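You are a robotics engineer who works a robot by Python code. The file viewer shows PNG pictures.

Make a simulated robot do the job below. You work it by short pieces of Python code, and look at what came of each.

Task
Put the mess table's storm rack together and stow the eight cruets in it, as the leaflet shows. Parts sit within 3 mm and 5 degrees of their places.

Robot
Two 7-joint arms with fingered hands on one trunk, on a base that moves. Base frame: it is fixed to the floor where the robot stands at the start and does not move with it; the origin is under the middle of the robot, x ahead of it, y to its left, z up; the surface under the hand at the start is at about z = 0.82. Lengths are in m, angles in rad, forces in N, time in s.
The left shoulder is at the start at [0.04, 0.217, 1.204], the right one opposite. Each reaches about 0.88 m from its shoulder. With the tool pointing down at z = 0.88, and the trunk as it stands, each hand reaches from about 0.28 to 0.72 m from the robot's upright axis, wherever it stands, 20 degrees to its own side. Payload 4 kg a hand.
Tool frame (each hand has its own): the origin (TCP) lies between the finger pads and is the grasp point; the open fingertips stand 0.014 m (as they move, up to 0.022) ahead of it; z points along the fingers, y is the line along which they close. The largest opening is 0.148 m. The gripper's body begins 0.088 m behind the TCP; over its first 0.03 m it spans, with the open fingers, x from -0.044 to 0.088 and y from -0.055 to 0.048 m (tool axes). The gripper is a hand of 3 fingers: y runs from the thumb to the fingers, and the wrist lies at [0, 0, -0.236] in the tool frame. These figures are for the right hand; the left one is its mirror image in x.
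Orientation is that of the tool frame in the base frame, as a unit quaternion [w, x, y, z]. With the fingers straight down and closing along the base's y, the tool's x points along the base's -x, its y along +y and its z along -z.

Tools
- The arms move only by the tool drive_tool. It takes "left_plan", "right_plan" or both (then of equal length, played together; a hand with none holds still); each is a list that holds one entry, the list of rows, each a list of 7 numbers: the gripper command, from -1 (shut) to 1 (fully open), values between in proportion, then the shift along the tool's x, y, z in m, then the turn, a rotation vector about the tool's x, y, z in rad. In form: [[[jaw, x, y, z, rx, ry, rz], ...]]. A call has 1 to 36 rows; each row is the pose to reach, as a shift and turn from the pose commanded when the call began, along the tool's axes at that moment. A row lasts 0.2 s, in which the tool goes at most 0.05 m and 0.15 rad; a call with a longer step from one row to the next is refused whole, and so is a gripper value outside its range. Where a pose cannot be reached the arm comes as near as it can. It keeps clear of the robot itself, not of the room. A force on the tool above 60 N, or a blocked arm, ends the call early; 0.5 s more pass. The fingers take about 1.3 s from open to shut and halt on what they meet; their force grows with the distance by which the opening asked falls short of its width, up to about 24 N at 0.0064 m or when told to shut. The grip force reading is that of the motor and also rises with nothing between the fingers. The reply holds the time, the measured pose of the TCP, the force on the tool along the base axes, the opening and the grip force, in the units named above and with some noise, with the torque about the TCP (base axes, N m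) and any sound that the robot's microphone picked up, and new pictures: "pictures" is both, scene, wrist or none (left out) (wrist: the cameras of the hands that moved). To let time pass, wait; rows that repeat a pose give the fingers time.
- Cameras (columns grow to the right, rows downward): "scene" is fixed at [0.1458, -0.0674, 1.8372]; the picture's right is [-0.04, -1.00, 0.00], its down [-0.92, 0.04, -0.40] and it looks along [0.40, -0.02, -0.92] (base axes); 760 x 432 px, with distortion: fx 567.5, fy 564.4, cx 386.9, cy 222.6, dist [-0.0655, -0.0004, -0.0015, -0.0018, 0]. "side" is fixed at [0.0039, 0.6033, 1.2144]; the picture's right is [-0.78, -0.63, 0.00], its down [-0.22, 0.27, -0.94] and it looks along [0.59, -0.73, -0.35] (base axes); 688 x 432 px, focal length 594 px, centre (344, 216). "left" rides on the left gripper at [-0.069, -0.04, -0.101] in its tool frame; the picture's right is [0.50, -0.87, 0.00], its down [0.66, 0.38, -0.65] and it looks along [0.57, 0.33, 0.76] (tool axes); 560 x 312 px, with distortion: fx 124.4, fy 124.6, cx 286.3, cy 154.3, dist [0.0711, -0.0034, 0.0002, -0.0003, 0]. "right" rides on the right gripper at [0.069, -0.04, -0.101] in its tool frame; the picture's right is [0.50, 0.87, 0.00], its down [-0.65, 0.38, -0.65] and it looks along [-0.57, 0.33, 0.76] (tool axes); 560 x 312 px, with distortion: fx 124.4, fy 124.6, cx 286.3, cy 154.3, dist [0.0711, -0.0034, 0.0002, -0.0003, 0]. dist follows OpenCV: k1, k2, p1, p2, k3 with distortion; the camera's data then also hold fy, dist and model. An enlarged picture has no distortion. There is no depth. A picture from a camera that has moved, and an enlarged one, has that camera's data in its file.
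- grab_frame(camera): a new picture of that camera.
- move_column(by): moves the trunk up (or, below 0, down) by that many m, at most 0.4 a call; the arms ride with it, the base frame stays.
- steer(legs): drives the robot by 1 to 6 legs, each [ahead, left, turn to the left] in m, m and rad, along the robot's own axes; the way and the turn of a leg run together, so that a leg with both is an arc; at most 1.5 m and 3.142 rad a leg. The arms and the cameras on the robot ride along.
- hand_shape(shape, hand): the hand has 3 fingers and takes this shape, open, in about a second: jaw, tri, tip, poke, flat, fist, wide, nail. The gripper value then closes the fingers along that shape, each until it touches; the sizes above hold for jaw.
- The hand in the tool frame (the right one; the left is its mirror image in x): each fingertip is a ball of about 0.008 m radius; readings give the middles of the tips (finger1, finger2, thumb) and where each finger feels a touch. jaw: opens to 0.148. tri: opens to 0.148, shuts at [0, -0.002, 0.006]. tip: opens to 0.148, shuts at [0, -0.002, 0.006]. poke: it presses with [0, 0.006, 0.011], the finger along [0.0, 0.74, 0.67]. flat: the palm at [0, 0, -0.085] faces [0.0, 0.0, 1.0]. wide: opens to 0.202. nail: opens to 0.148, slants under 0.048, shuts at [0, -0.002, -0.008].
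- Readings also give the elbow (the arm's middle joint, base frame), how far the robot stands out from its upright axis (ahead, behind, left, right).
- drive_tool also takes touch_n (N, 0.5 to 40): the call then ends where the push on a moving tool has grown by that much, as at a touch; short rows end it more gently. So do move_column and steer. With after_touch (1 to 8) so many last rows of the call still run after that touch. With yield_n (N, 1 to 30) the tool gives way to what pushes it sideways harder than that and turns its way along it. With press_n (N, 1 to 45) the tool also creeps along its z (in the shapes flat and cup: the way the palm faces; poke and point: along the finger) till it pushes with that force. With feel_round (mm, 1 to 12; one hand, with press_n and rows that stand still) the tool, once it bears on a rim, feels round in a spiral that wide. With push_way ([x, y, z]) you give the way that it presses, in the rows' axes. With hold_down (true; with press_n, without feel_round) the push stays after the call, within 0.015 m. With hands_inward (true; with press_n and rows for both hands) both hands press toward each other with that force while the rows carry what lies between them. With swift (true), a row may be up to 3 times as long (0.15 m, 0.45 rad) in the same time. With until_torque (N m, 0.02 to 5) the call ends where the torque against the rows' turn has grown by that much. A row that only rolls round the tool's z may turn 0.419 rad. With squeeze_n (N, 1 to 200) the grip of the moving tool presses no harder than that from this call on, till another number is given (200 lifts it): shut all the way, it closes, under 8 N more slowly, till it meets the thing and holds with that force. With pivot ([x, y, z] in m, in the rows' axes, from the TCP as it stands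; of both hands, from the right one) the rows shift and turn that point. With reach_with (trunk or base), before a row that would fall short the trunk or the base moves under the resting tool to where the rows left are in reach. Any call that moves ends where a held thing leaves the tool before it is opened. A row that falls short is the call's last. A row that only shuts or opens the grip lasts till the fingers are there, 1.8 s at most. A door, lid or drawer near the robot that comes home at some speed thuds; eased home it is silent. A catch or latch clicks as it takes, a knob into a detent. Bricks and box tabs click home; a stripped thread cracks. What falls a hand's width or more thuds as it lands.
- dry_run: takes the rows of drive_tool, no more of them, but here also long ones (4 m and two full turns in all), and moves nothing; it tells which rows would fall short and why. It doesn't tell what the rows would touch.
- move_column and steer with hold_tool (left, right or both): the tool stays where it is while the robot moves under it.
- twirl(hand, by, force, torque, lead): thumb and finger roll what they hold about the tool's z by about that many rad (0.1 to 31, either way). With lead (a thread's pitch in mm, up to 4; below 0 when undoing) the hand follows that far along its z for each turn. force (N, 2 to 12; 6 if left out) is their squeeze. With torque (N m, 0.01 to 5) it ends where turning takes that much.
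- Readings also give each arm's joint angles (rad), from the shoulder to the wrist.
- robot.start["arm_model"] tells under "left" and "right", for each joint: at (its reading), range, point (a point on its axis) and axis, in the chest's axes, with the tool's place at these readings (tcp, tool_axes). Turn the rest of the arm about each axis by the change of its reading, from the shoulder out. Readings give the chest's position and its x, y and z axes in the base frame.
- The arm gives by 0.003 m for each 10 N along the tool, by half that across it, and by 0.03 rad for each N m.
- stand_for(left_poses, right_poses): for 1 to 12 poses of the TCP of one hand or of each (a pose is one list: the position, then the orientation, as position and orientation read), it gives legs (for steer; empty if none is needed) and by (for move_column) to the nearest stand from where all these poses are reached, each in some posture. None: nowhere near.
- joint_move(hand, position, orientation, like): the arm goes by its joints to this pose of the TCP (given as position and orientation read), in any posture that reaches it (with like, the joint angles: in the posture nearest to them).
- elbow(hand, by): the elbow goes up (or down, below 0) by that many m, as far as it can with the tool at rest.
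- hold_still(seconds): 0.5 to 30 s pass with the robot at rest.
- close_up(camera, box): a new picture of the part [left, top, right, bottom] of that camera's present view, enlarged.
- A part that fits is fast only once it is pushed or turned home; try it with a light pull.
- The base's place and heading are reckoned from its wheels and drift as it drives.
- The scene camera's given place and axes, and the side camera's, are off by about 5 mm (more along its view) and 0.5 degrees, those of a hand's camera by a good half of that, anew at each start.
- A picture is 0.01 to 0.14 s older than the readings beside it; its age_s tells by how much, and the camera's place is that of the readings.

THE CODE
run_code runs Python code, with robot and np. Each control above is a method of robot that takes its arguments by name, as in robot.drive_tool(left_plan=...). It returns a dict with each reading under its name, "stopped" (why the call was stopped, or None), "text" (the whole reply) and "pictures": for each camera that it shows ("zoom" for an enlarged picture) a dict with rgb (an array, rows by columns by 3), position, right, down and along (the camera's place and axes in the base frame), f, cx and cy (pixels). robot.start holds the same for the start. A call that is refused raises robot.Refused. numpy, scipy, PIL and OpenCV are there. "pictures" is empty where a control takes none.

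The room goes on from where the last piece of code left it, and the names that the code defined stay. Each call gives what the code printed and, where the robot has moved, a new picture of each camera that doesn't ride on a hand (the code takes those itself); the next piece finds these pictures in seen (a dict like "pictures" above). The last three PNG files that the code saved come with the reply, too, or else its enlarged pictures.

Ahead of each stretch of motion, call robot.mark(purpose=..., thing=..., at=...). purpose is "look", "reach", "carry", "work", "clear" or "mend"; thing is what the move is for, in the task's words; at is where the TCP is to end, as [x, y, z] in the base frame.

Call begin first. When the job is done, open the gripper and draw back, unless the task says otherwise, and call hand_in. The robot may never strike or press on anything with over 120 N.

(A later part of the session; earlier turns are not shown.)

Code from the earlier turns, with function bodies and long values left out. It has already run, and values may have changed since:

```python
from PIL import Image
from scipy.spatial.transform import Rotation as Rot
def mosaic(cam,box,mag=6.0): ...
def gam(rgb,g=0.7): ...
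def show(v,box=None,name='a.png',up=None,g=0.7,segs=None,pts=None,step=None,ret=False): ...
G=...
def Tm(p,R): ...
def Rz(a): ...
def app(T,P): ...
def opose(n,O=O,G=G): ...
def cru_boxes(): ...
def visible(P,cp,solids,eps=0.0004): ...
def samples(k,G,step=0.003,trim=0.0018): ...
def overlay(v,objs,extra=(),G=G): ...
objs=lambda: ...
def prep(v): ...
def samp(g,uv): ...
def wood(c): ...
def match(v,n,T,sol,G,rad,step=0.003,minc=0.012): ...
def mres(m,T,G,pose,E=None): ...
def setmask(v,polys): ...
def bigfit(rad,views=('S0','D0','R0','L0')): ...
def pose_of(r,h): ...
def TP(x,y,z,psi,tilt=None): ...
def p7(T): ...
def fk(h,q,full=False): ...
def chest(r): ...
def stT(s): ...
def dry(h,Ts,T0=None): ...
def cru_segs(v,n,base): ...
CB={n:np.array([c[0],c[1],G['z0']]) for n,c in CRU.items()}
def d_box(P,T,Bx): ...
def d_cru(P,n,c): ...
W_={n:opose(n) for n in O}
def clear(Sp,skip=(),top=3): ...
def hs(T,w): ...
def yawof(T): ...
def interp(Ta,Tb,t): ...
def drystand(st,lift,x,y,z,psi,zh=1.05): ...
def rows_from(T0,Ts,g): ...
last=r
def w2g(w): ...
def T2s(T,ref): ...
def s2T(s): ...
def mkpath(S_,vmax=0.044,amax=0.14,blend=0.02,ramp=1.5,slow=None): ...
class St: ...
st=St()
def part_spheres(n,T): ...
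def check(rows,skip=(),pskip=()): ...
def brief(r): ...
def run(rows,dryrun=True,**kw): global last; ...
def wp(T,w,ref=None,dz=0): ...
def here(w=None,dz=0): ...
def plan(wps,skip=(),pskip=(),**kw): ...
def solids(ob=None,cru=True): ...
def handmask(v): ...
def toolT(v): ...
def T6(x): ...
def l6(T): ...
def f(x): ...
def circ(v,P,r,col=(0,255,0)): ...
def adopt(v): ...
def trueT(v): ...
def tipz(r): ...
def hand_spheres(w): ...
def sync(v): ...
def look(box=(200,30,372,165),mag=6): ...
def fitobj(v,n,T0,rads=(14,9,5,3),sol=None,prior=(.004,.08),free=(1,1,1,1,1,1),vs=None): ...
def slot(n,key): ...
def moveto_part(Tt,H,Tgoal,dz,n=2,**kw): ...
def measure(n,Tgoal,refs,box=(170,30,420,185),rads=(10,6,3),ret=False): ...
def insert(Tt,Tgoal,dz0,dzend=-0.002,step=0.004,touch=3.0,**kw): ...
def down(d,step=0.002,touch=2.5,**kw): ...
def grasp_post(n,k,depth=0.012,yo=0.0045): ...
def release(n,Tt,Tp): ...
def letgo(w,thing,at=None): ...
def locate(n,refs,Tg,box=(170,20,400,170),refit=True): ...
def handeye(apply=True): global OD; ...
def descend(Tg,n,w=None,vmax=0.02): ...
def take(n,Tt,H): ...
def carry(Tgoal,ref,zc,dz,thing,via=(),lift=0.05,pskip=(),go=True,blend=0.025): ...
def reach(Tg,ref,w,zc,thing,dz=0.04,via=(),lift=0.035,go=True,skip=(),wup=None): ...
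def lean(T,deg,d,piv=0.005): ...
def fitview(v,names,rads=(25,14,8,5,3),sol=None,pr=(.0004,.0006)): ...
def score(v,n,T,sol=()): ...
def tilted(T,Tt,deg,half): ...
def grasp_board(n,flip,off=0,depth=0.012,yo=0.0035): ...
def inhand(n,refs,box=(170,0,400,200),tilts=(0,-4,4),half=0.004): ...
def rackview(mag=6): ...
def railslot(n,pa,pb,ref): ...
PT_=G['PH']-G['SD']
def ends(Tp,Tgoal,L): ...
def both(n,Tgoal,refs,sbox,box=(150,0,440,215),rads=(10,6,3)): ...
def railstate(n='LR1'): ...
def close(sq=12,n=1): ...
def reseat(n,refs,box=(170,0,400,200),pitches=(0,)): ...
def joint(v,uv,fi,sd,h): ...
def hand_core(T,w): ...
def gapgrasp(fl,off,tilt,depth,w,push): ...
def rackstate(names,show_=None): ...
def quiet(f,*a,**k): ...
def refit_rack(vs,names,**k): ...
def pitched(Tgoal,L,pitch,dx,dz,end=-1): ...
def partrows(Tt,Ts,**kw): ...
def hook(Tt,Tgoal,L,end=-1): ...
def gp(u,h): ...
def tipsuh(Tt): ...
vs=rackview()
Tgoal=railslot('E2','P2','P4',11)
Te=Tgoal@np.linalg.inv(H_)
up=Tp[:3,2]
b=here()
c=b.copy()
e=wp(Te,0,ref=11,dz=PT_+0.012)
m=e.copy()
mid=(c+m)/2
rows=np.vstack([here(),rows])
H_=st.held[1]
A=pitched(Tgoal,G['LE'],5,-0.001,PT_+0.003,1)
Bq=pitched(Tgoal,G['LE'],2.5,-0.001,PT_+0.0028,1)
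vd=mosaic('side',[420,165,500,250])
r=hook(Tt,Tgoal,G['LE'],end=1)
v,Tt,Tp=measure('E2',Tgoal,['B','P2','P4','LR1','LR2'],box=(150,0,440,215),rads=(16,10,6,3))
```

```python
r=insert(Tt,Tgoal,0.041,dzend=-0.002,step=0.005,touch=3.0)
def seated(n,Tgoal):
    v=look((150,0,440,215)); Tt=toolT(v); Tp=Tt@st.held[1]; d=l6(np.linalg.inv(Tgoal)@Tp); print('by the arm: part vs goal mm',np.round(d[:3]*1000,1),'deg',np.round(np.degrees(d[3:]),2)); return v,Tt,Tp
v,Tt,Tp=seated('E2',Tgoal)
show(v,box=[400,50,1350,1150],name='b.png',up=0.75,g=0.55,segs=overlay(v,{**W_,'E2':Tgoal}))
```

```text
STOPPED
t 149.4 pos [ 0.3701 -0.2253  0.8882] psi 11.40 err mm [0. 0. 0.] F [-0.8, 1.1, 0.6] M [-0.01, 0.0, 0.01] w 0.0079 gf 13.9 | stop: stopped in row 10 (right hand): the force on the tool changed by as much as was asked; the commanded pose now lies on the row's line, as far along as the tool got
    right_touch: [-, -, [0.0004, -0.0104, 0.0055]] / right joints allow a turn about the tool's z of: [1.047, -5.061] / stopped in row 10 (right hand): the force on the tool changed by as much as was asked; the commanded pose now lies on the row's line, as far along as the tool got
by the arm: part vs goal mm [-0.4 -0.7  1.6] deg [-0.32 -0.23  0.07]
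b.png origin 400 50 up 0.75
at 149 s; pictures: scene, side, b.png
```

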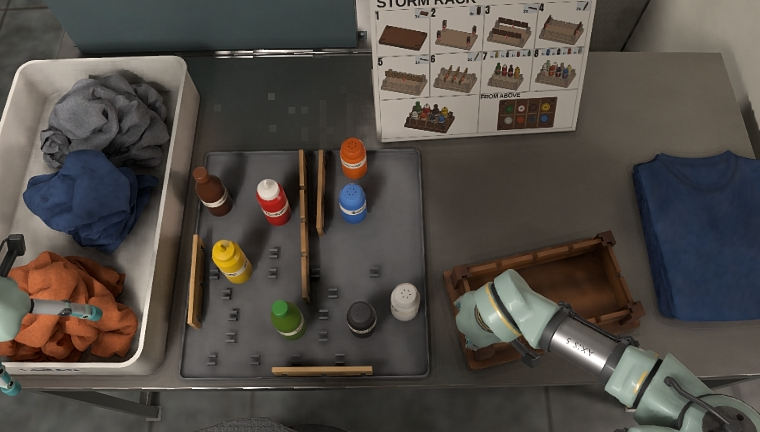

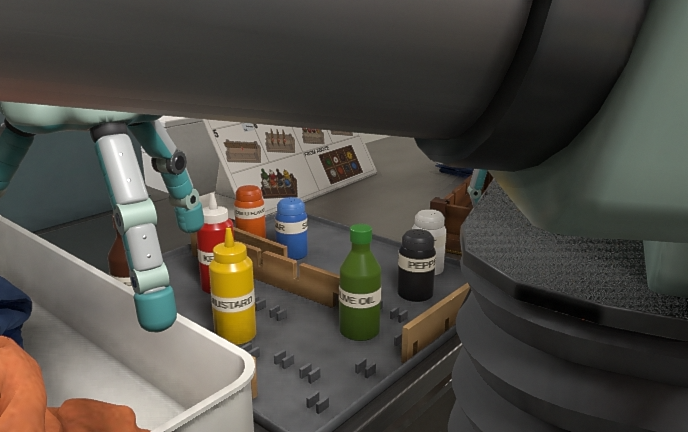

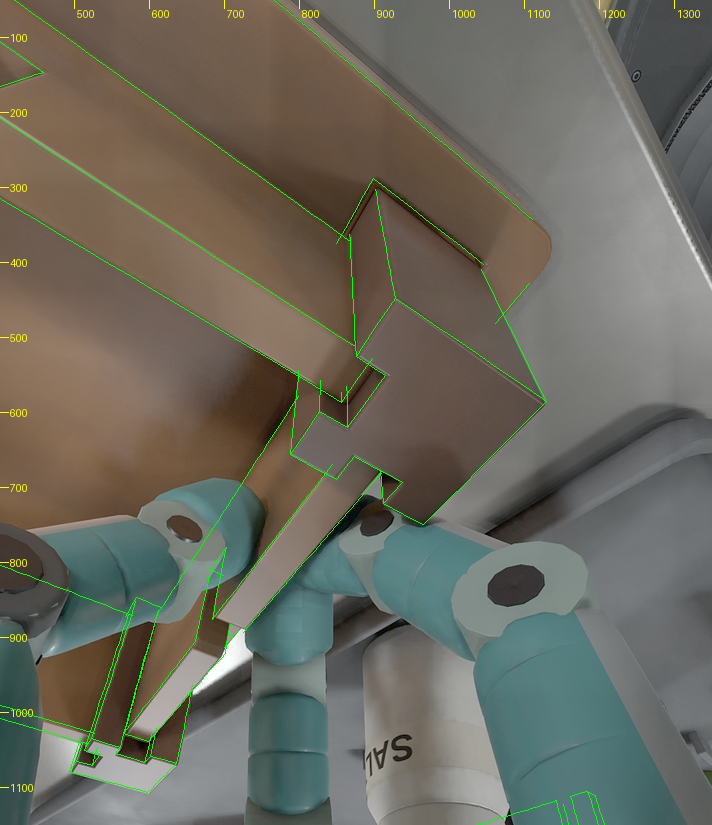

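```python
release('E2',Tt,Tgoal)
def gb(n,fl,off,depth,roll=0,pitch=0,yo=0.0048):
    T=W_[n]; Tq=grasp_board(n,fl,off,depth,yo); c=app(T,[off,0,G['H']-depth]); R=Rot.from_rotvec(np.radians(roll)*T[:3,0]+np.radians(pitch)*T[:3,1]).as_matrix()
    return Tm(c-R@c,R)@Tq
def cl2(Tq,w,n,skip=()):
    a=clear(hs(Tq,w),[k for k in W_ if k!='B']+list(skip),2); b=clear(hand_core(Tq,w),[n]+list(CB)+list(skip),1); return sorted(a+b,key=lambda x:x[1])[:2]
def search(n,offs,w=0.026,skip=(),rolls=(-12,-6,0,6,12),pitches=(-10,0,10)):
    for fl in(0,1):
        for off in offs:
            res=[(cl2(gb(n,fl,off,0.011,ro,pi),w,n,skip),ro,pi) for ro in rolls for pi in pitches]
            z=[x for x in res if x[1]==0 and x[2]==0][0]; b=max(res,key=lambda x:x[0][0][1]-0.15*(abs(x[1])+abs(x[2]))); print(n,fl,off,'plain',z[0],'best',b)
search('SP',(-0.048,-0.04,-0.03,-0.02,0.02,0.034,0.046))
```

```text
SP 0 -0.048 plain [('red', 8.1), ('D2', 21.1)] best ([('red', 21.0), ('D2', 21.8)], 12, -10)
SP 0 -0.04 plain [('red', 1.3), ('D2', 13.1)] best ([('D2', 14.0), ('red', 14.6)], 12, -10)
SP 0 -0.03 plain [('red', -6.3), ('D2', 3.1)] best ([('D2', 4.2), ('red', 7.3)], 12, -10)
SP 0 -0.02 plain [('red', -10.8), ('D2', -6.3)] best ([('D2', -5.2), ('red', -3.4)], 6, -10)
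SP 0 0.02 plain [('D2', -4.7), ('red', -2.8)] best ([('D2', -4.7), ('red', -2.8)], 0, 0)
SP 0 0.034 plain [('red', -7.8), ('D2', -4.0)] best ([('D2', -4.0), ('red', -2.8)], 0, 10)
SP 0 0.046 plain [('D2', -3.4), ('red', -3.3)] best ([('D2', -3.4), ('red', -3.3)], 0, 0)
SP 1 -0.048 plain [('D2', -6.3), ('red', -5.0)] best ([('D2', 1.1), ('red', 8.2)], -12, -10)
SP 1 -0.04 plain [('red', -6.2), ('D2', -5.9)] best ([('D2', 0.1), ('red', 1.9)], -12, -10)
SP 1 -0.03 plain [('D2', -5.3), ('red', -3.2)] best ([('red', -1.8), ('D2', -1.0)], -6, -10)
SP 1 -0.02 plain [('D2', -4.7), ('red', 3.3)] best ([('D2', -2.5), ('red', -1.8)], -6, 0)
SP 1 0.02 plain [('red', -11.0), ('D2', -6.2)] best ([('red', -11.0), ('D2', -6.2)], 0, 0)
SP 1 0.034 plain [('red', -11.3), ('D2', -5.4)] best ([('red', -11.3), ('D2', -5.4)], 0, 0)
SP 1 0.046 plain [('red', -11.3), ('D2', -4.7)] best ([('red', -11.3), ('D2', -4.7)], 0, 0)
at 149 s; pictures: none, as the robot has not moved
```

```python
r=robot.grab_frame(camera='scene'); im=r['pictures']['scene']['rgb']; Image.fromarray(gam(im,0.8)).resize((1520,864),Image.BICUBIC).save('a.png')
for off in (-0.036,-0.04,-0.044,-0.048):
    for ro,pi in ((0,0),(0,-5),(0,-10),(6,0),(6,-5),(6,-10),(10,-10),(12,-10)):
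        print(off,ro,pi,cl2(gb('SP',0,off,0.011,ro,pi),0.026,'SP'))
```

```text
-0.036 0 0 [('red', -1.9), ('D2', 9.1)]
-0.036 0 -5 [('red', 1.3), ('D2', 10.0)]
-0.036 0 -10 [('red', 4.9), ('D2', 10.6)]
-0.036 6 0 [('red', 1.3), ('D2', 8.9)]
-0.036 6 -5 [('red', 4.4), ('D2', 9.8)]
-0.036 6 -10 [('red', 8.0), ('D2', 10.3)]
-0.036 10 -10 [('D2', 10.2), ('red', 10.3)]
-0.036 12 -10 [('D2', 10.1), ('red', 11.6)]
-0.04 0 0 [('red', 1.3), ('D2', 13.1)]
-0.04 0 -5 [('red', 4.6), ('D2', 14.0)]
-0.04 0 -10 [('red', 8.3), ('D2', 14.5)]
-0.04 6 0 [('red', 4.2), ('D2', 12.9)]
-0.04 6 -5 [('red', 7.5), ('D2', 13.8)]
-0.04 6 -10 [('red', 11.2), ('D2', 14.2)]
-0.04 10 -10 [('red', 13.4), ('D2', 14.1)]
-0.04 12 -10 [('D2', 14.0), ('red', 14.6)]
-0.044 0 0 [('red', 4.7), ('D2', 17.1)]
-0.044 0 -5 [('red', 8.1), ('D2', 17.9)]
-0.044 0 -10 [('red', 11.9), ('D2', 18.3)]
-0.044 6 0 [('red', 7.3), ('D2', 16.9)]
-0.044 6 -5 [('red', 10.8), ('D2', 17.8)]
-0.044 6 -10 [('red', 14.6), ('D2', 18.1)]
-0.044 10 -10 [('red', 16.6), ('D2', 18.0)]
-0.044 12 -10 [('red', 17.8), ('D2', 17.9)]
-0.048 0 0 [('red', 8.1), ('D2', 21.1)]
-0.048 0 -5 [('red', 11.6), ('D2', 21.9)]
-0.048 0 -10 [('red', 15.5), ('D2', 22.2)]
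-0.048 6 0 [('red', 10.6), ('D2', 20.8)]
-0.048 6 -5 [('red', 14.1), ('D2', 21.7)]
-0.048 6 -10 [('red', 18.0), ('D2', 22.0)]
-0.048 10 -10 [('red', 20.0), ('D2', 21.9)]
-0.048 12 -10 [('red', 21.0), ('D2', 21.8)]
at 149 s; pictures: a.png
```

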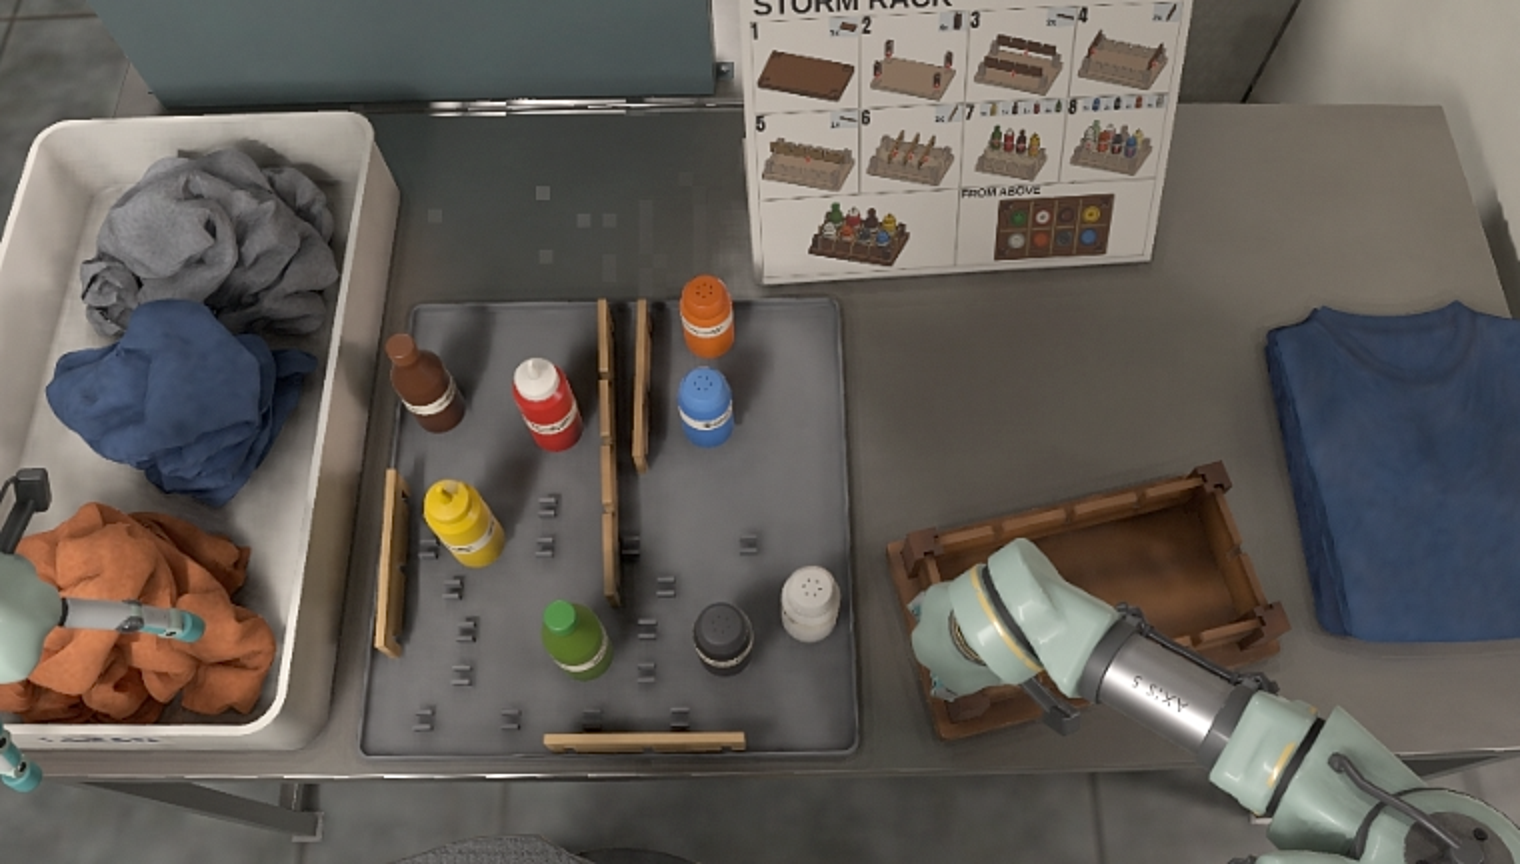

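```python
Tg=gb('SP',0,-0.042,0.011,0,-10)
print(T2s(Tg,0))
letgo(0.020,'end rail')
rows=reach(Tg,2,0.026,0.99,'spine',dz=0.04,go=False)
print(rows[:,[0,1,2,3]].round(3))
```

```text
[ 0.5382  0.0778  0.8648  2.4028  0.0073 -0.1744]
t 150.8 pos [ 0.3703 -0.2253  0.8881] psi 11.40 err mm [ 2.4 -3.7  0.3] F [0.1, 0.4, -0.2] M [0.0, 0.01, 0.0] w 0.0195 gf 0.1 | stop: None
    right_mean force: [-0.19, 0.0, 0.77] / right joints allow a turn about the tool's z of: [1.047, -5.061]
13 rows; clearance hand/part [('P4', -0.1), ('E2', 1.0), ('SP', 16.5)] []
[[ 0.368 -0.222  0.906 11.506]
 [ 0.368 -0.221  0.947 11.5  ]
 [ 0.375 -0.209  0.985 11.126]
 [ 0.396 -0.172  0.99  10.009]
 [ 0.417 -0.135  0.99   8.877]
 [ 0.438 -0.098  0.99   7.745]
 [ 0.459 -0.061  0.99   6.612]
 [ 0.481 -0.023  0.99   5.48 ]
 [ 0.502  0.014  0.99   4.348]
 [ 0.523  0.051  0.989  3.216]
 [ 0.538  0.077  0.964  2.442]
 [ 0.538  0.078  0.923  2.403]
 [ 0.538  0.078  0.905  2.403]]
at 151 s; pictures: scene, side
```

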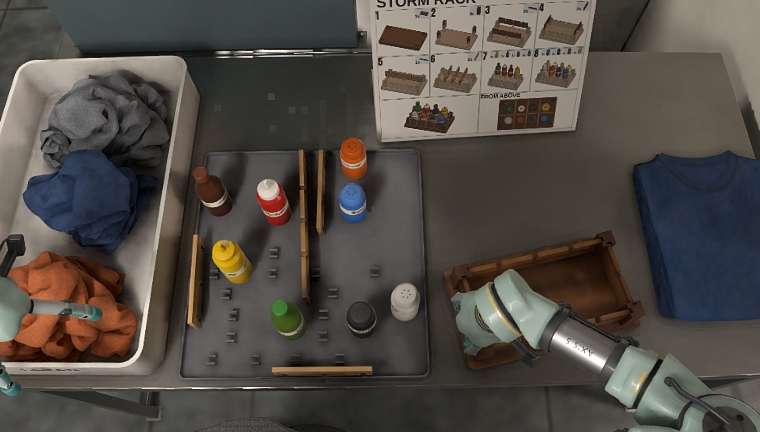

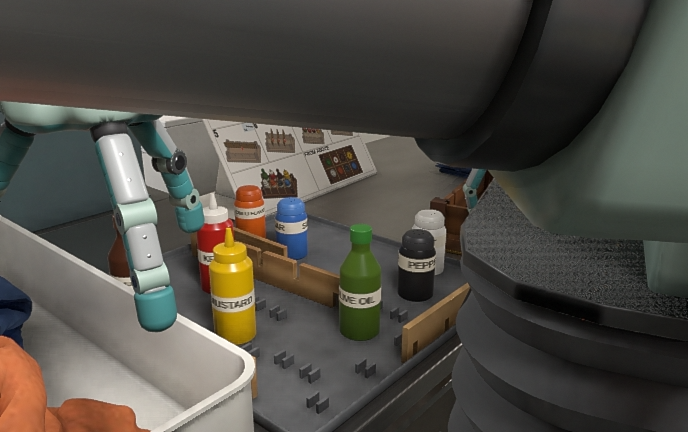

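```python
reach(Tg,2,0.026,0.99,'spine',dz=0.04)
Th=Tg.copy(); Th[2,3]+=0.04
v,Tt=locate('SP',['D2'],Th,box=(150,0,440,215))
show(v,segs=overlay(v,W_,cru_boxes()))
```

```text
13 rows; clearance hand/part [('P4', -0.1), ('E2', 1.0), ('SP', 16.5)] []
t 154.3 pos [0.5417 0.0747 0.9054] psi 2.53 err mm [ 3.5 -3.1  0.6] F [0.0, 0.1, -0.1] M [0.02, 0.0, -0.01] w 0.0249 gf 0.1 | stop: None
    right joints allow a turn about the tool's z of: [0.873, -5.76]
view n 301 med 0.26 dv [-0.5 -0.2 -0.4  0.1 -0.1  1.2]
tool vs grasp mm [-0.5 -0.2 -0.7] deg [-0.18  0.23 -0.22]
a.png origin 0 0 up 0.9014
at 154 s; pictures: scene, side, a.png
```

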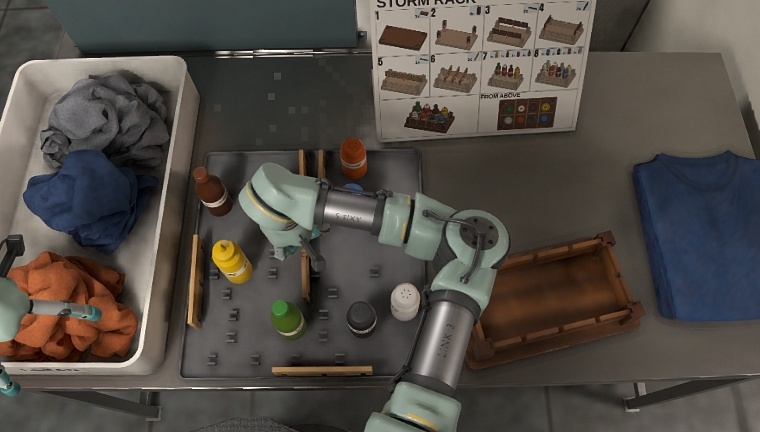

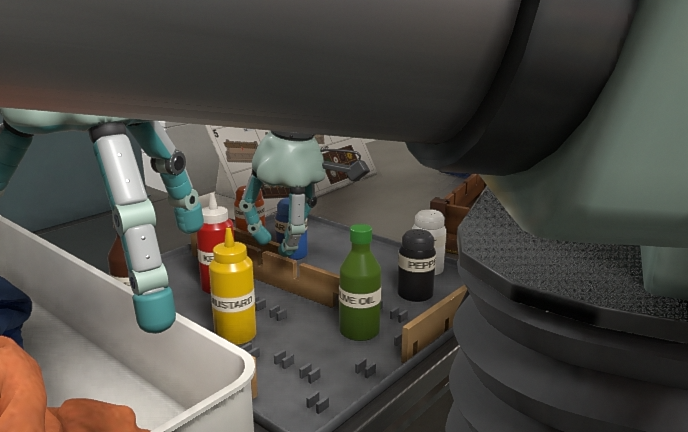

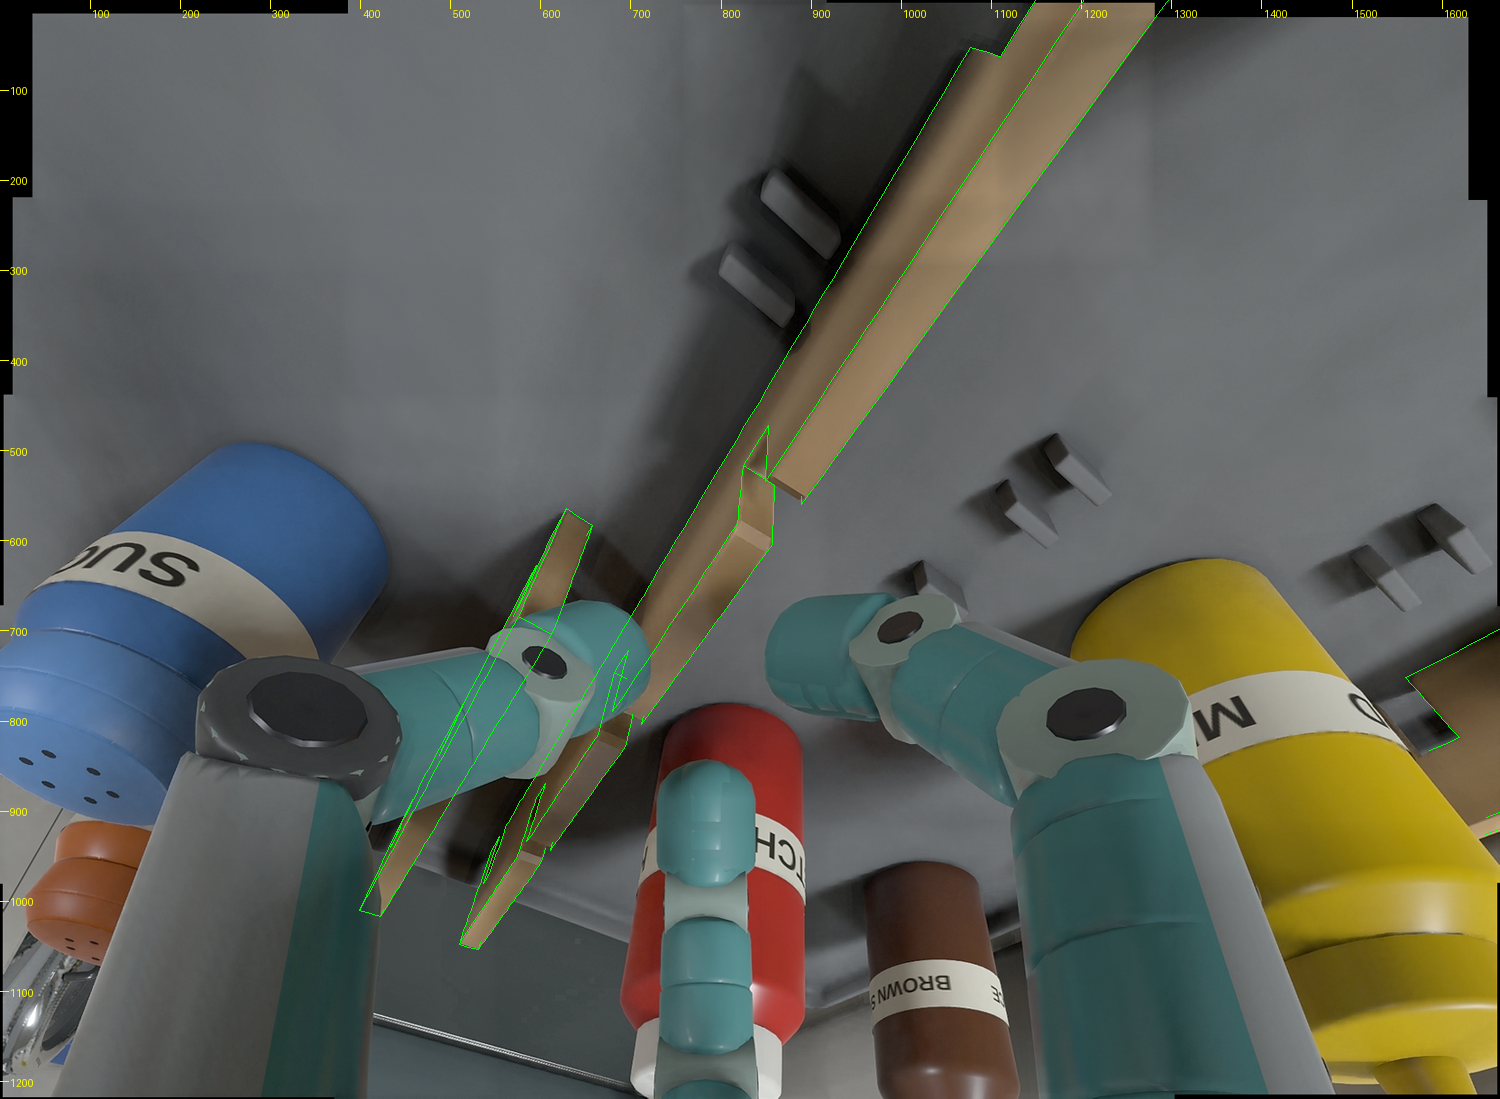

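```python
descend(Tg,'SP'); close(200)
v,Tt,Tp,H=inhand('SP',['D2','D3'],box=(150,0,440,215))
show(v,segs=overlay(v,{**W_,'SP':Tp},cru_boxes()))
```

```text
4 rows; clearance hand/part [('red', 10.1), ('D2', 13.6), ('green', 53.3)] []
t 155.5 pos [0.5393 0.0731 0.8644] psi 2.07 err mm [ 1.1 -4.7 -0.4] F [0.4, -0.9, 0.5] M [0.02, -0.03, -0.03] w 0.0249 gf 0.1 | stop: None
    right joints allow a turn about the tool's z of: [0.873, -5.934]
t 156.7 pos [0.5394 0.0731 0.8646] psi 2.19 err mm [ 1.2 -4.7 -0.2] F [0.3, -0.2, 0.1] M [0.0, -0.03, -0.03] w 0.0067 gf 24.0 | stop: None
    right_mean force: [0.11, 0.06, -0.09] / right_touch: [[0.0062, 0.0006, 0.0056], [-0.0053, 0.0, 0.0071], [-0.0003, -0.0093, 0.0066]] / right joints allow a turn about the tool's z of: [0.873, -5.934]
[[0.0082, 0.0062, 0.0051], [-0.0064, 0.0046, 0.0055], [-0.0001, -0.0153, 0.0059]]
view n 25 med 0.40 dv [-0.1  0.3 -0.3  0.2  0.1 -0.2]
SP n 266 med 0.31 d(mm,deg) [ 2.46 -1.51  1.03] [ 2.54 -0.05 -0.15] sd [0.1 0.  0.1 1.4 1.3 0.3]
SP n 263 med 0.27 d(mm,deg) [2.32 0.61 1.  ] [-1.4  -0.03 -0.14] sd [0.  0.  0.1 1.4 1.3 0.3]
SP n 122 med 0.45 d(mm,deg) [-1.41 -0.5   4.55] [-2.24 -0.55 -0.45] sd [0.1 0.1 0.2 2.5 1.3 0.6]
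[217, 222, 72]
origin in hand [-0.0351 -0.0038  0.048 ] moved mm [ 2.3 -0.2  1.3] deg [ 2.6  -0.05 -0.14]
tips in part frame [[-0.0502, 0.0117, 0.034], [-0.0357, 0.0101, 0.0363], [-0.042, -0.0098, 0.0356]]
a.png origin 0 0 up 0.9014
at 157 s; pictures: scene, side, a.png
```

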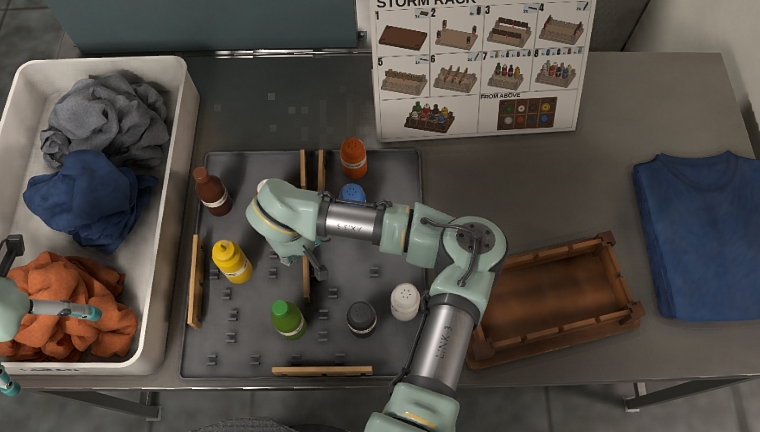

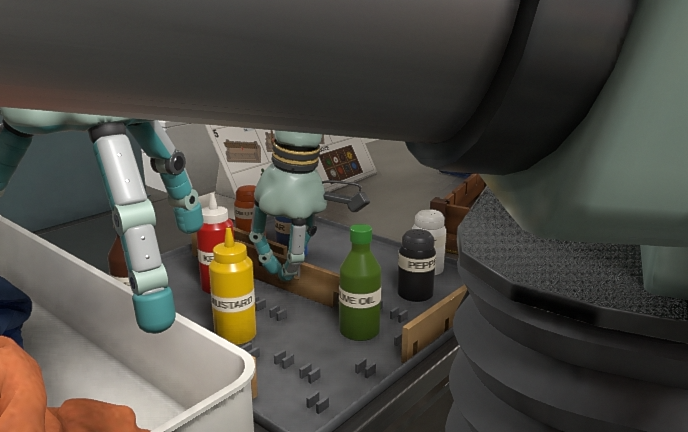

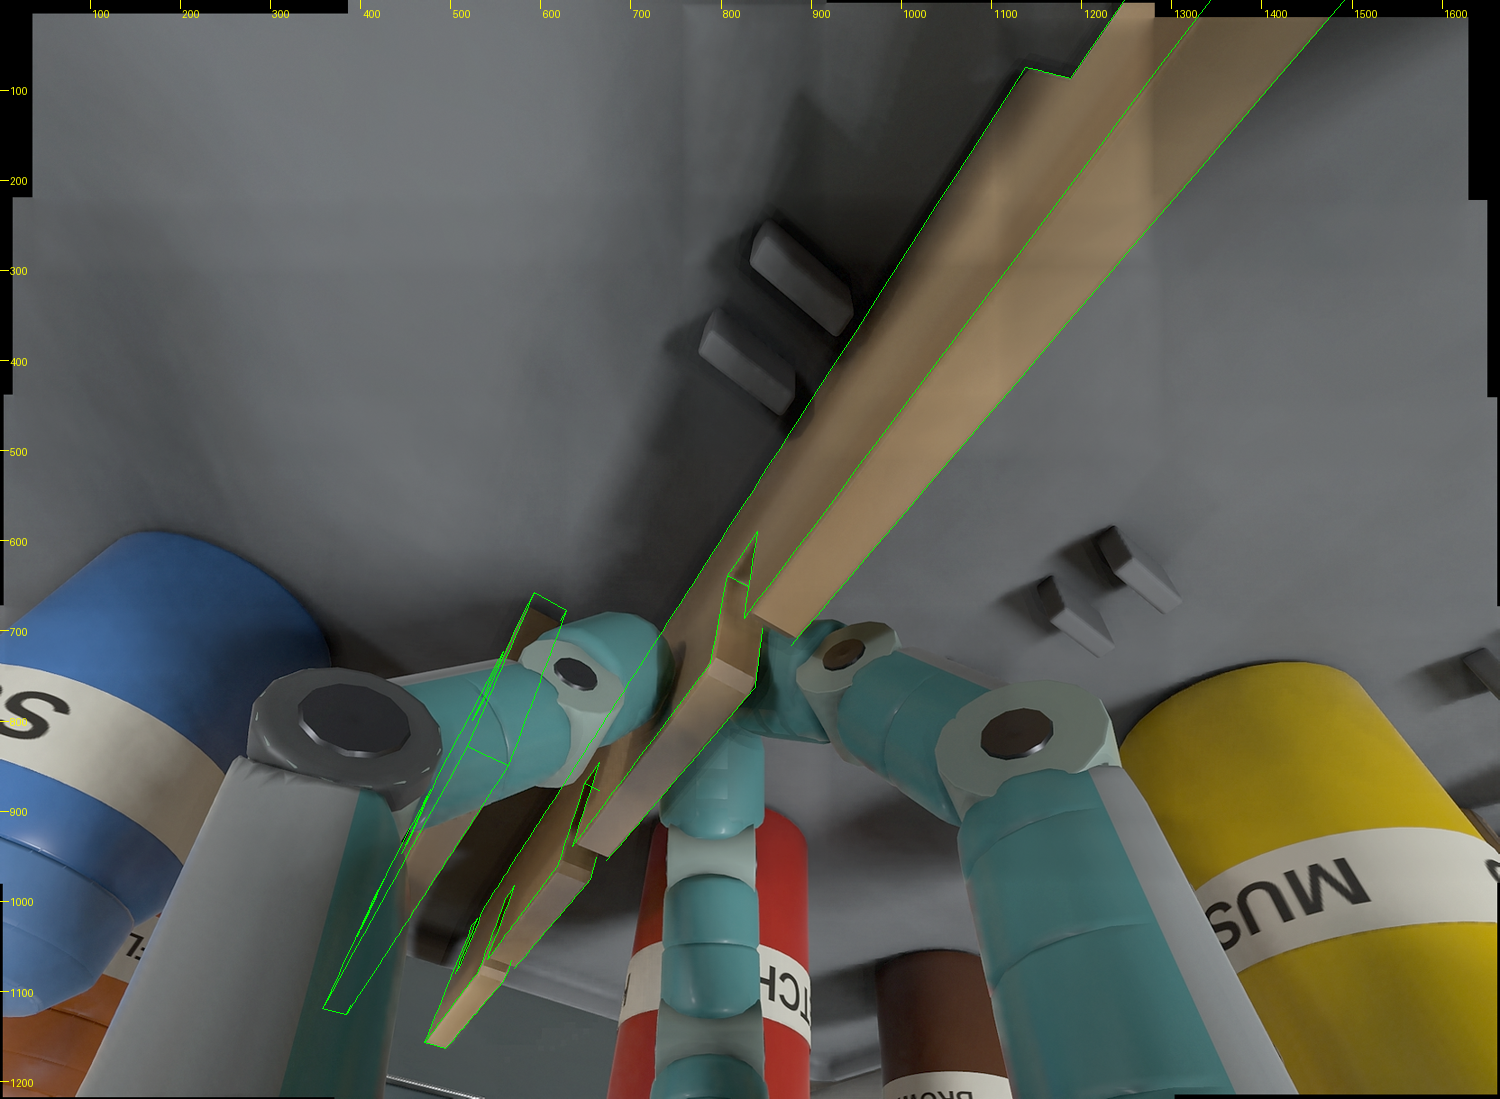

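```python
take('SP',Tt,H)
vs=rackstate(['P1','P2','P3','P4','LR1','LR2','E1','E2'],'b.png')
Bi=np.linalg.inv(W_['B'])
for n in ['E1','E2','LR1','LR2']: print(n,np.round(l6(Bi@W_[n])[:3]*1000,1))
```

```text
P1 [  68.  -136.3] 90.4 | P2 [ 68.  135.4] 179.8 | P3 [ -68.1 -136.1] 0.1 | P4 [-67.4 135.9] -91.2 | LR1 [68.7 -0.1] 89.9 | LR2 [-67.3  -0. ] -90.1 | E1 [  -0.5 -136.9] -0.2 | E2 [  0.2 135. ] -0.1 | 
b.png origin 0 0 up 1.0
E1 [  -0.5 -136.9    0. ]
E2 [  0.2 135.    0. ]
LR1 [68.7 -0.1  0. ]
LR2 [-67.3  -0.    0. ]
at 157 s; pictures: b.png
```

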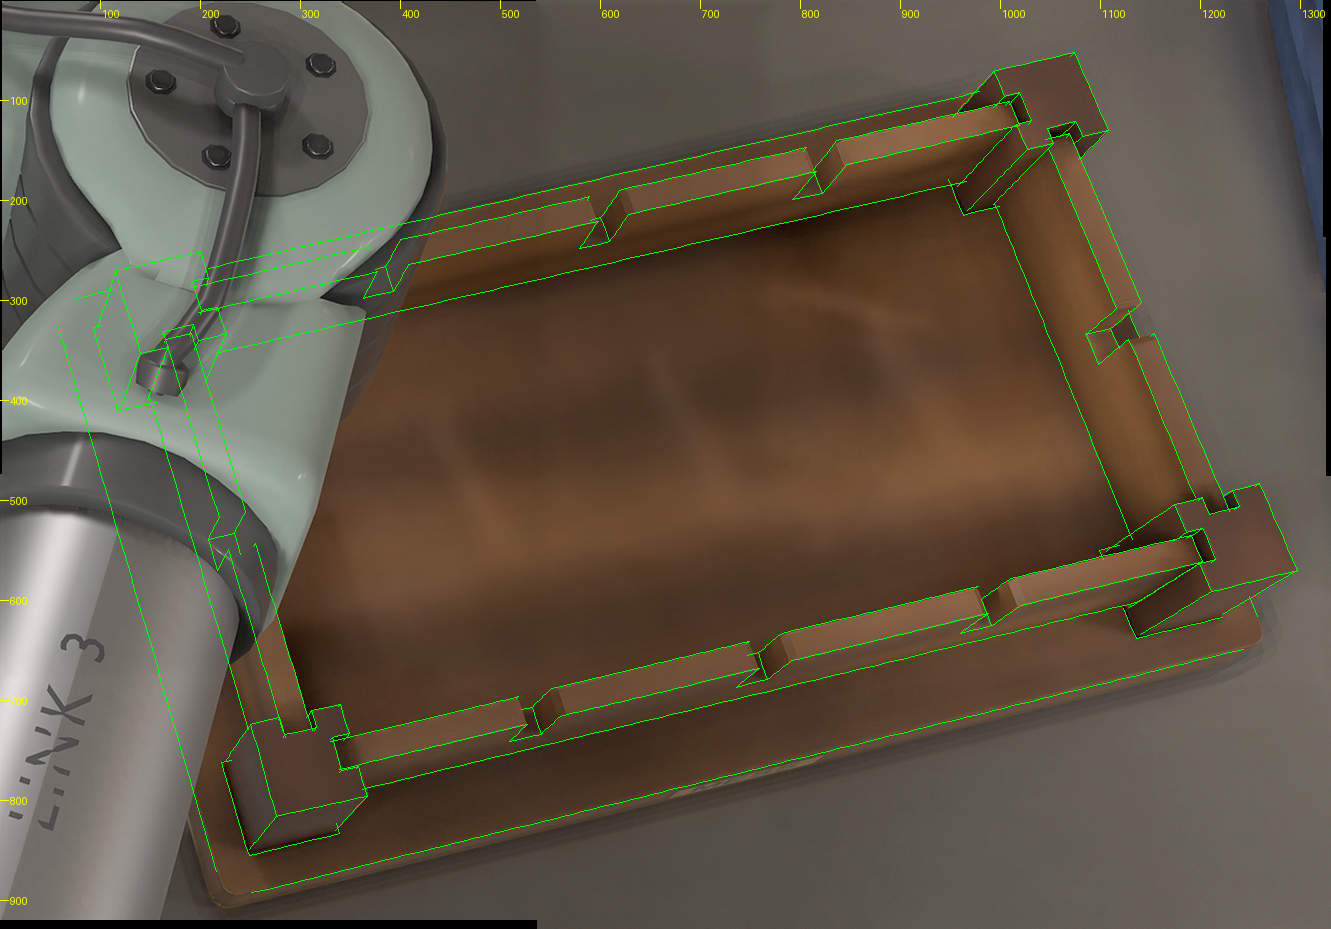

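```python
Tgoal=slot('SP',(-0.0002,-0.0008,89.9))
Te=Tgoal@np.linalg.inv(st.held[1]); print(T2s(Te,101))
robot.mark(purpose='carry',thing='spine',at=Te[:3,3].tolist())
rows=plan([here(dz=0.16)]); run(rows)
v,Tt,Tp=reseat('SP',['D2','D3','D1'],box=(150,0,440,215),pitches=(0,-3,3))
print(np.degrees(Rot.from_matrix(Tp[:3,:3]).as_euler('ZYX')))
show(v,segs=overlay(v,{**W_,'SP':Tp},cru_boxes()))
```

```text
[  0.4189  -0.4004   0.8857 100.9432   0.1839  -0.0098]
5 rows; clearance hand/part [('D2', 14.3), ('red', 15.4), ('green', 55.0)] [('D2', 20.2), ('red', 23.2), ('green', 23.6)]
t 158.2 pos [0.5406 0.0765 1.0253] psi 2.07 err mm [ 0.2 -0.4 -0.5] F [0.9, -0.4, -0.9] M [0.0, 0.03, -0.01] w 0.0069 gf 24.0 | stop: None
    right_touch: [-, -, [0.0, -0.007, 0.0055]] / right joints allow a turn about the tool's z of: [1.047, -5.411]
view n 250 med 0.23 dv [-1.   0.2 -0.6  0.3  0.7  0.5]
SP n 208 med 0.35 d(mm,deg) [-0.23  0.7   0.42] [-0.67  1.5  -0.35] sd [0.  0.  0.2 1.5 1.6 0.3]
SP n 208 med 0.36 d(mm,deg) [-0.58  0.6  -1.76] [-0.66  4.5  -0.46] sd [0.  0.  0.2 1.5 1.6 0.4]
SP n 209 med 0.36 d(mm,deg) [0.01 0.8  2.61] [-0.67 -1.49 -0.23] sd [0.  0.  0.2 1.5 1.5 0.3]
slip mm [-1.   0.4  0.4] deg [-0.67  1.51 -0.35]
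[2.0873 1.5741 1.9112]
a.png origin 0 0 up 0.9014
at 158 s; pictures: scene, side, a.png
```

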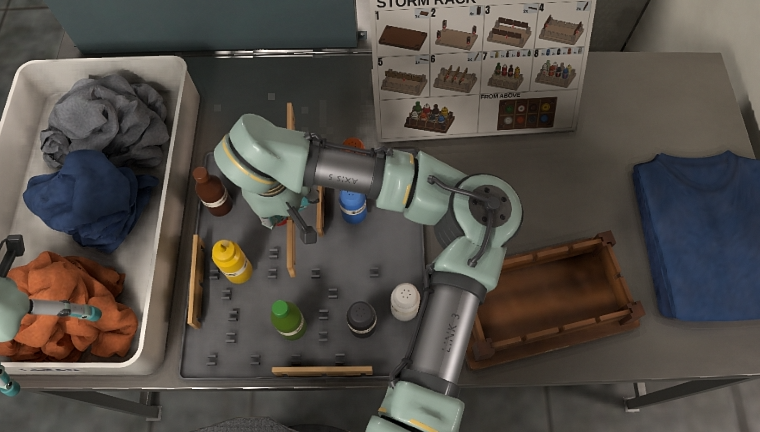

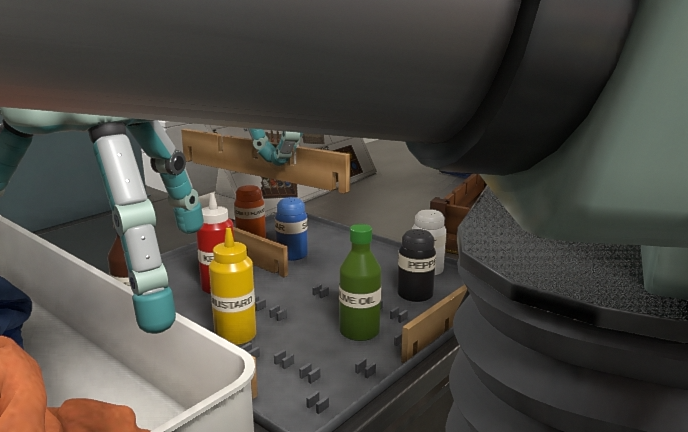

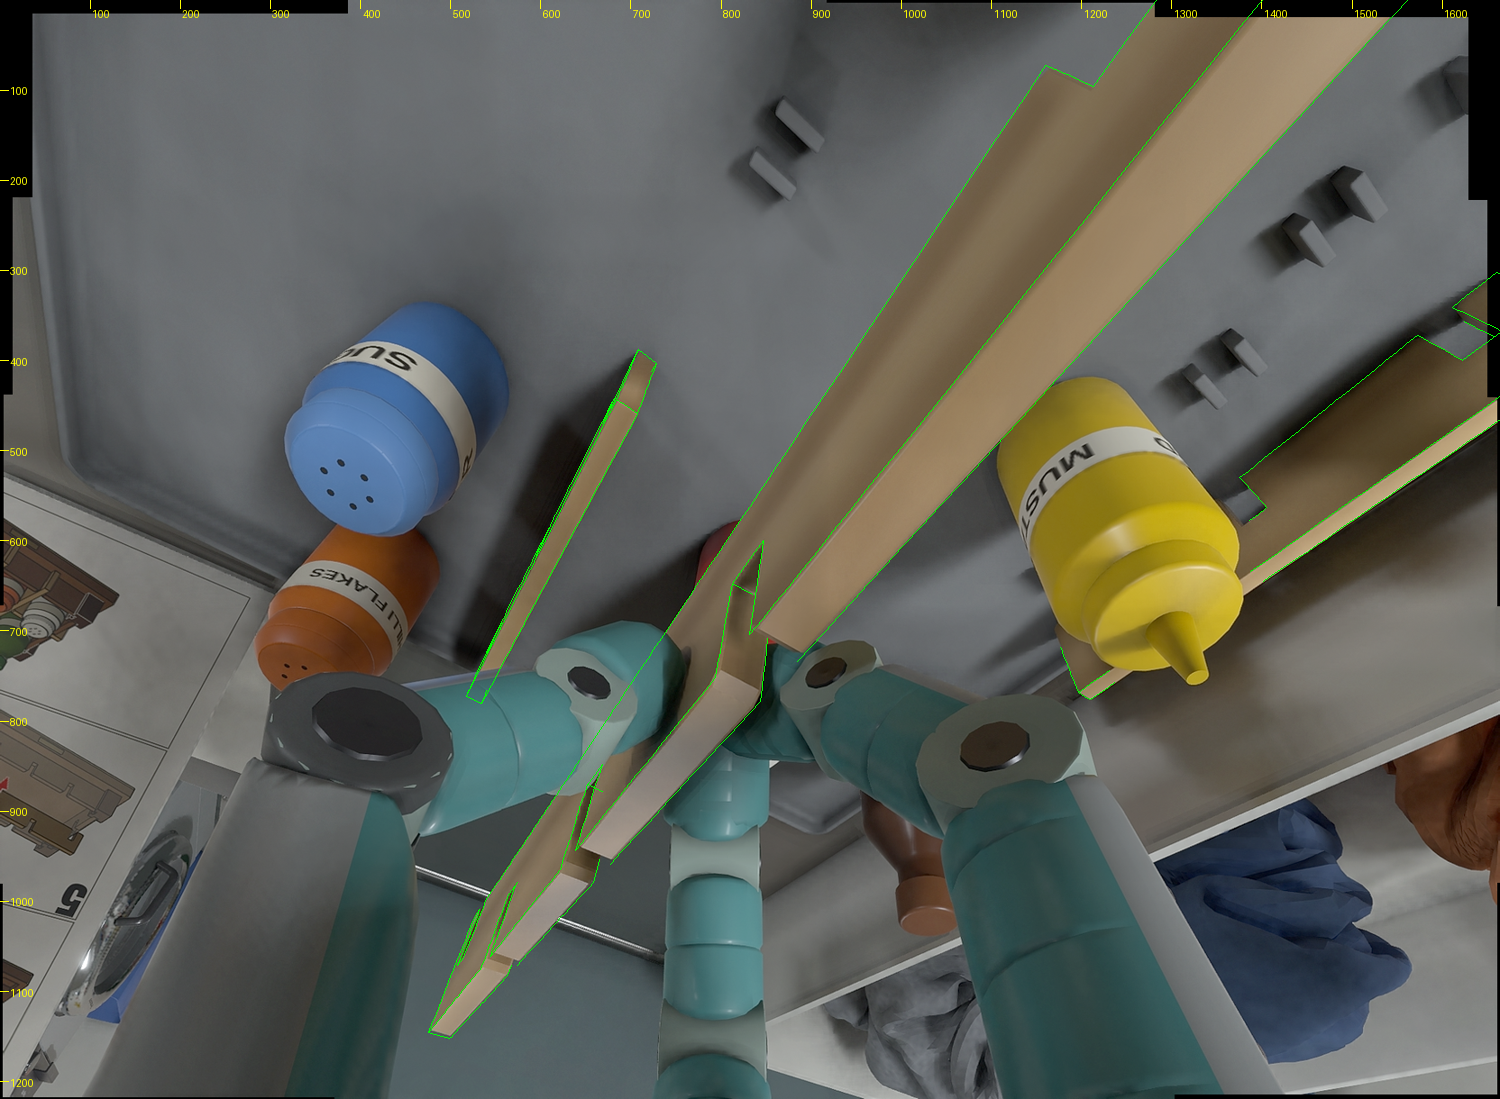

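```python
rows=carry(Tgoal,101,st.cmd[2],0.066,'spine',go=False)
print(rows[:,:4].round(3))
carry(Tgoal,101,st.cmd[2],0.066,'spine')
RF=['B','P1','P2','P3','P4','LR1','LR2','E1','E2']
v,Tt,Tp=reseat('SP',RF,box=(150,0,440,215),pitches=(0,3))
Th=Tm([0,0,0.066],np.eye(3))@Tgoal; ends(Tp,Th,0.272)
show(v,segs=overlay(v,{**W_,'SP':Tp},cru_boxes()))
```

```text
16 rows; clearance hand/part [('LR2', 60.6), ('LR1', 66.4), ('P3', 73.9)] [('E2', 18.8), ('E1', 18.8), ('blue', 41.6)]
[[  0.535   0.062   1.024   5.243]
 [  0.527   0.028   1.022  12.326]
 [  0.518  -0.008   1.02   19.789]
 [  0.509  -0.044   1.018  27.252]
 [  0.5    -0.08    1.015  34.714]
 [  0.491  -0.116   1.013  42.177]
 [  0.482  -0.152   1.011  49.64 ]
 [  0.473  -0.188   1.009  57.103]
 [  0.464  -0.224   1.006  64.566]
 [  0.455  -0.26    1.004  72.029]
 [  0.446  -0.296   1.002  79.491]
 [  0.437  -0.332   1.     86.954]
 [  0.428  -0.368   0.997  94.417]
 [  0.421  -0.397   0.975 100.513]
 [  0.42   -0.399   0.96  101.035]
 [  0.42   -0.4     0.95  101.195]]
16 rows; clearance hand/part [('LR2', 60.6), ('LR1', 66.4), ('P3', 73.9)] [('E2', 18.8), ('E1', 18.8), ('blue', 41.6)]
t 162.4 pos [ 0.4242 -0.4039  0.9504] psi 101.26 err mm [ 4.2 -3.7  0.2] F [0.3, 1.1, -2.2] M [-0.05, -0.01, 0.03] w 0.0069 gf 23.9 | stop: None
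    right_touch: [-, -, [0.0005, -0.0078, 0.0055]] / right joints allow a turn about the tool's z of: [3.84, -2.094]
view n 510 med 0.47 dv [-0.3  0.6 -1.1 -0.9 -0.   0.7]
SP n 289 med 0.25 d(mm,deg) [-0.03 -0.   -1.59] [-0.11  1.54  0.12] sd [0.  0.  0.1 1.2 0.7 0.3]
SP n 289 med 0.25 d(mm,deg) [0.24 0.07 0.62] [-0.11 -1.46  0.22] sd [0.  0.  0.1 1.2 0.7 0.3]
slip mm [-0.8 -0.1 -1.6] deg [-0.11  1.54  0.12]
   bottom ends vs goal mm [[-2.22, -1.18, -6.49], [-2.09, -1.98, 1.98]]
a.png origin 0 0 up 0.9014
at 162 s; pictures: scene, side, a.png
```

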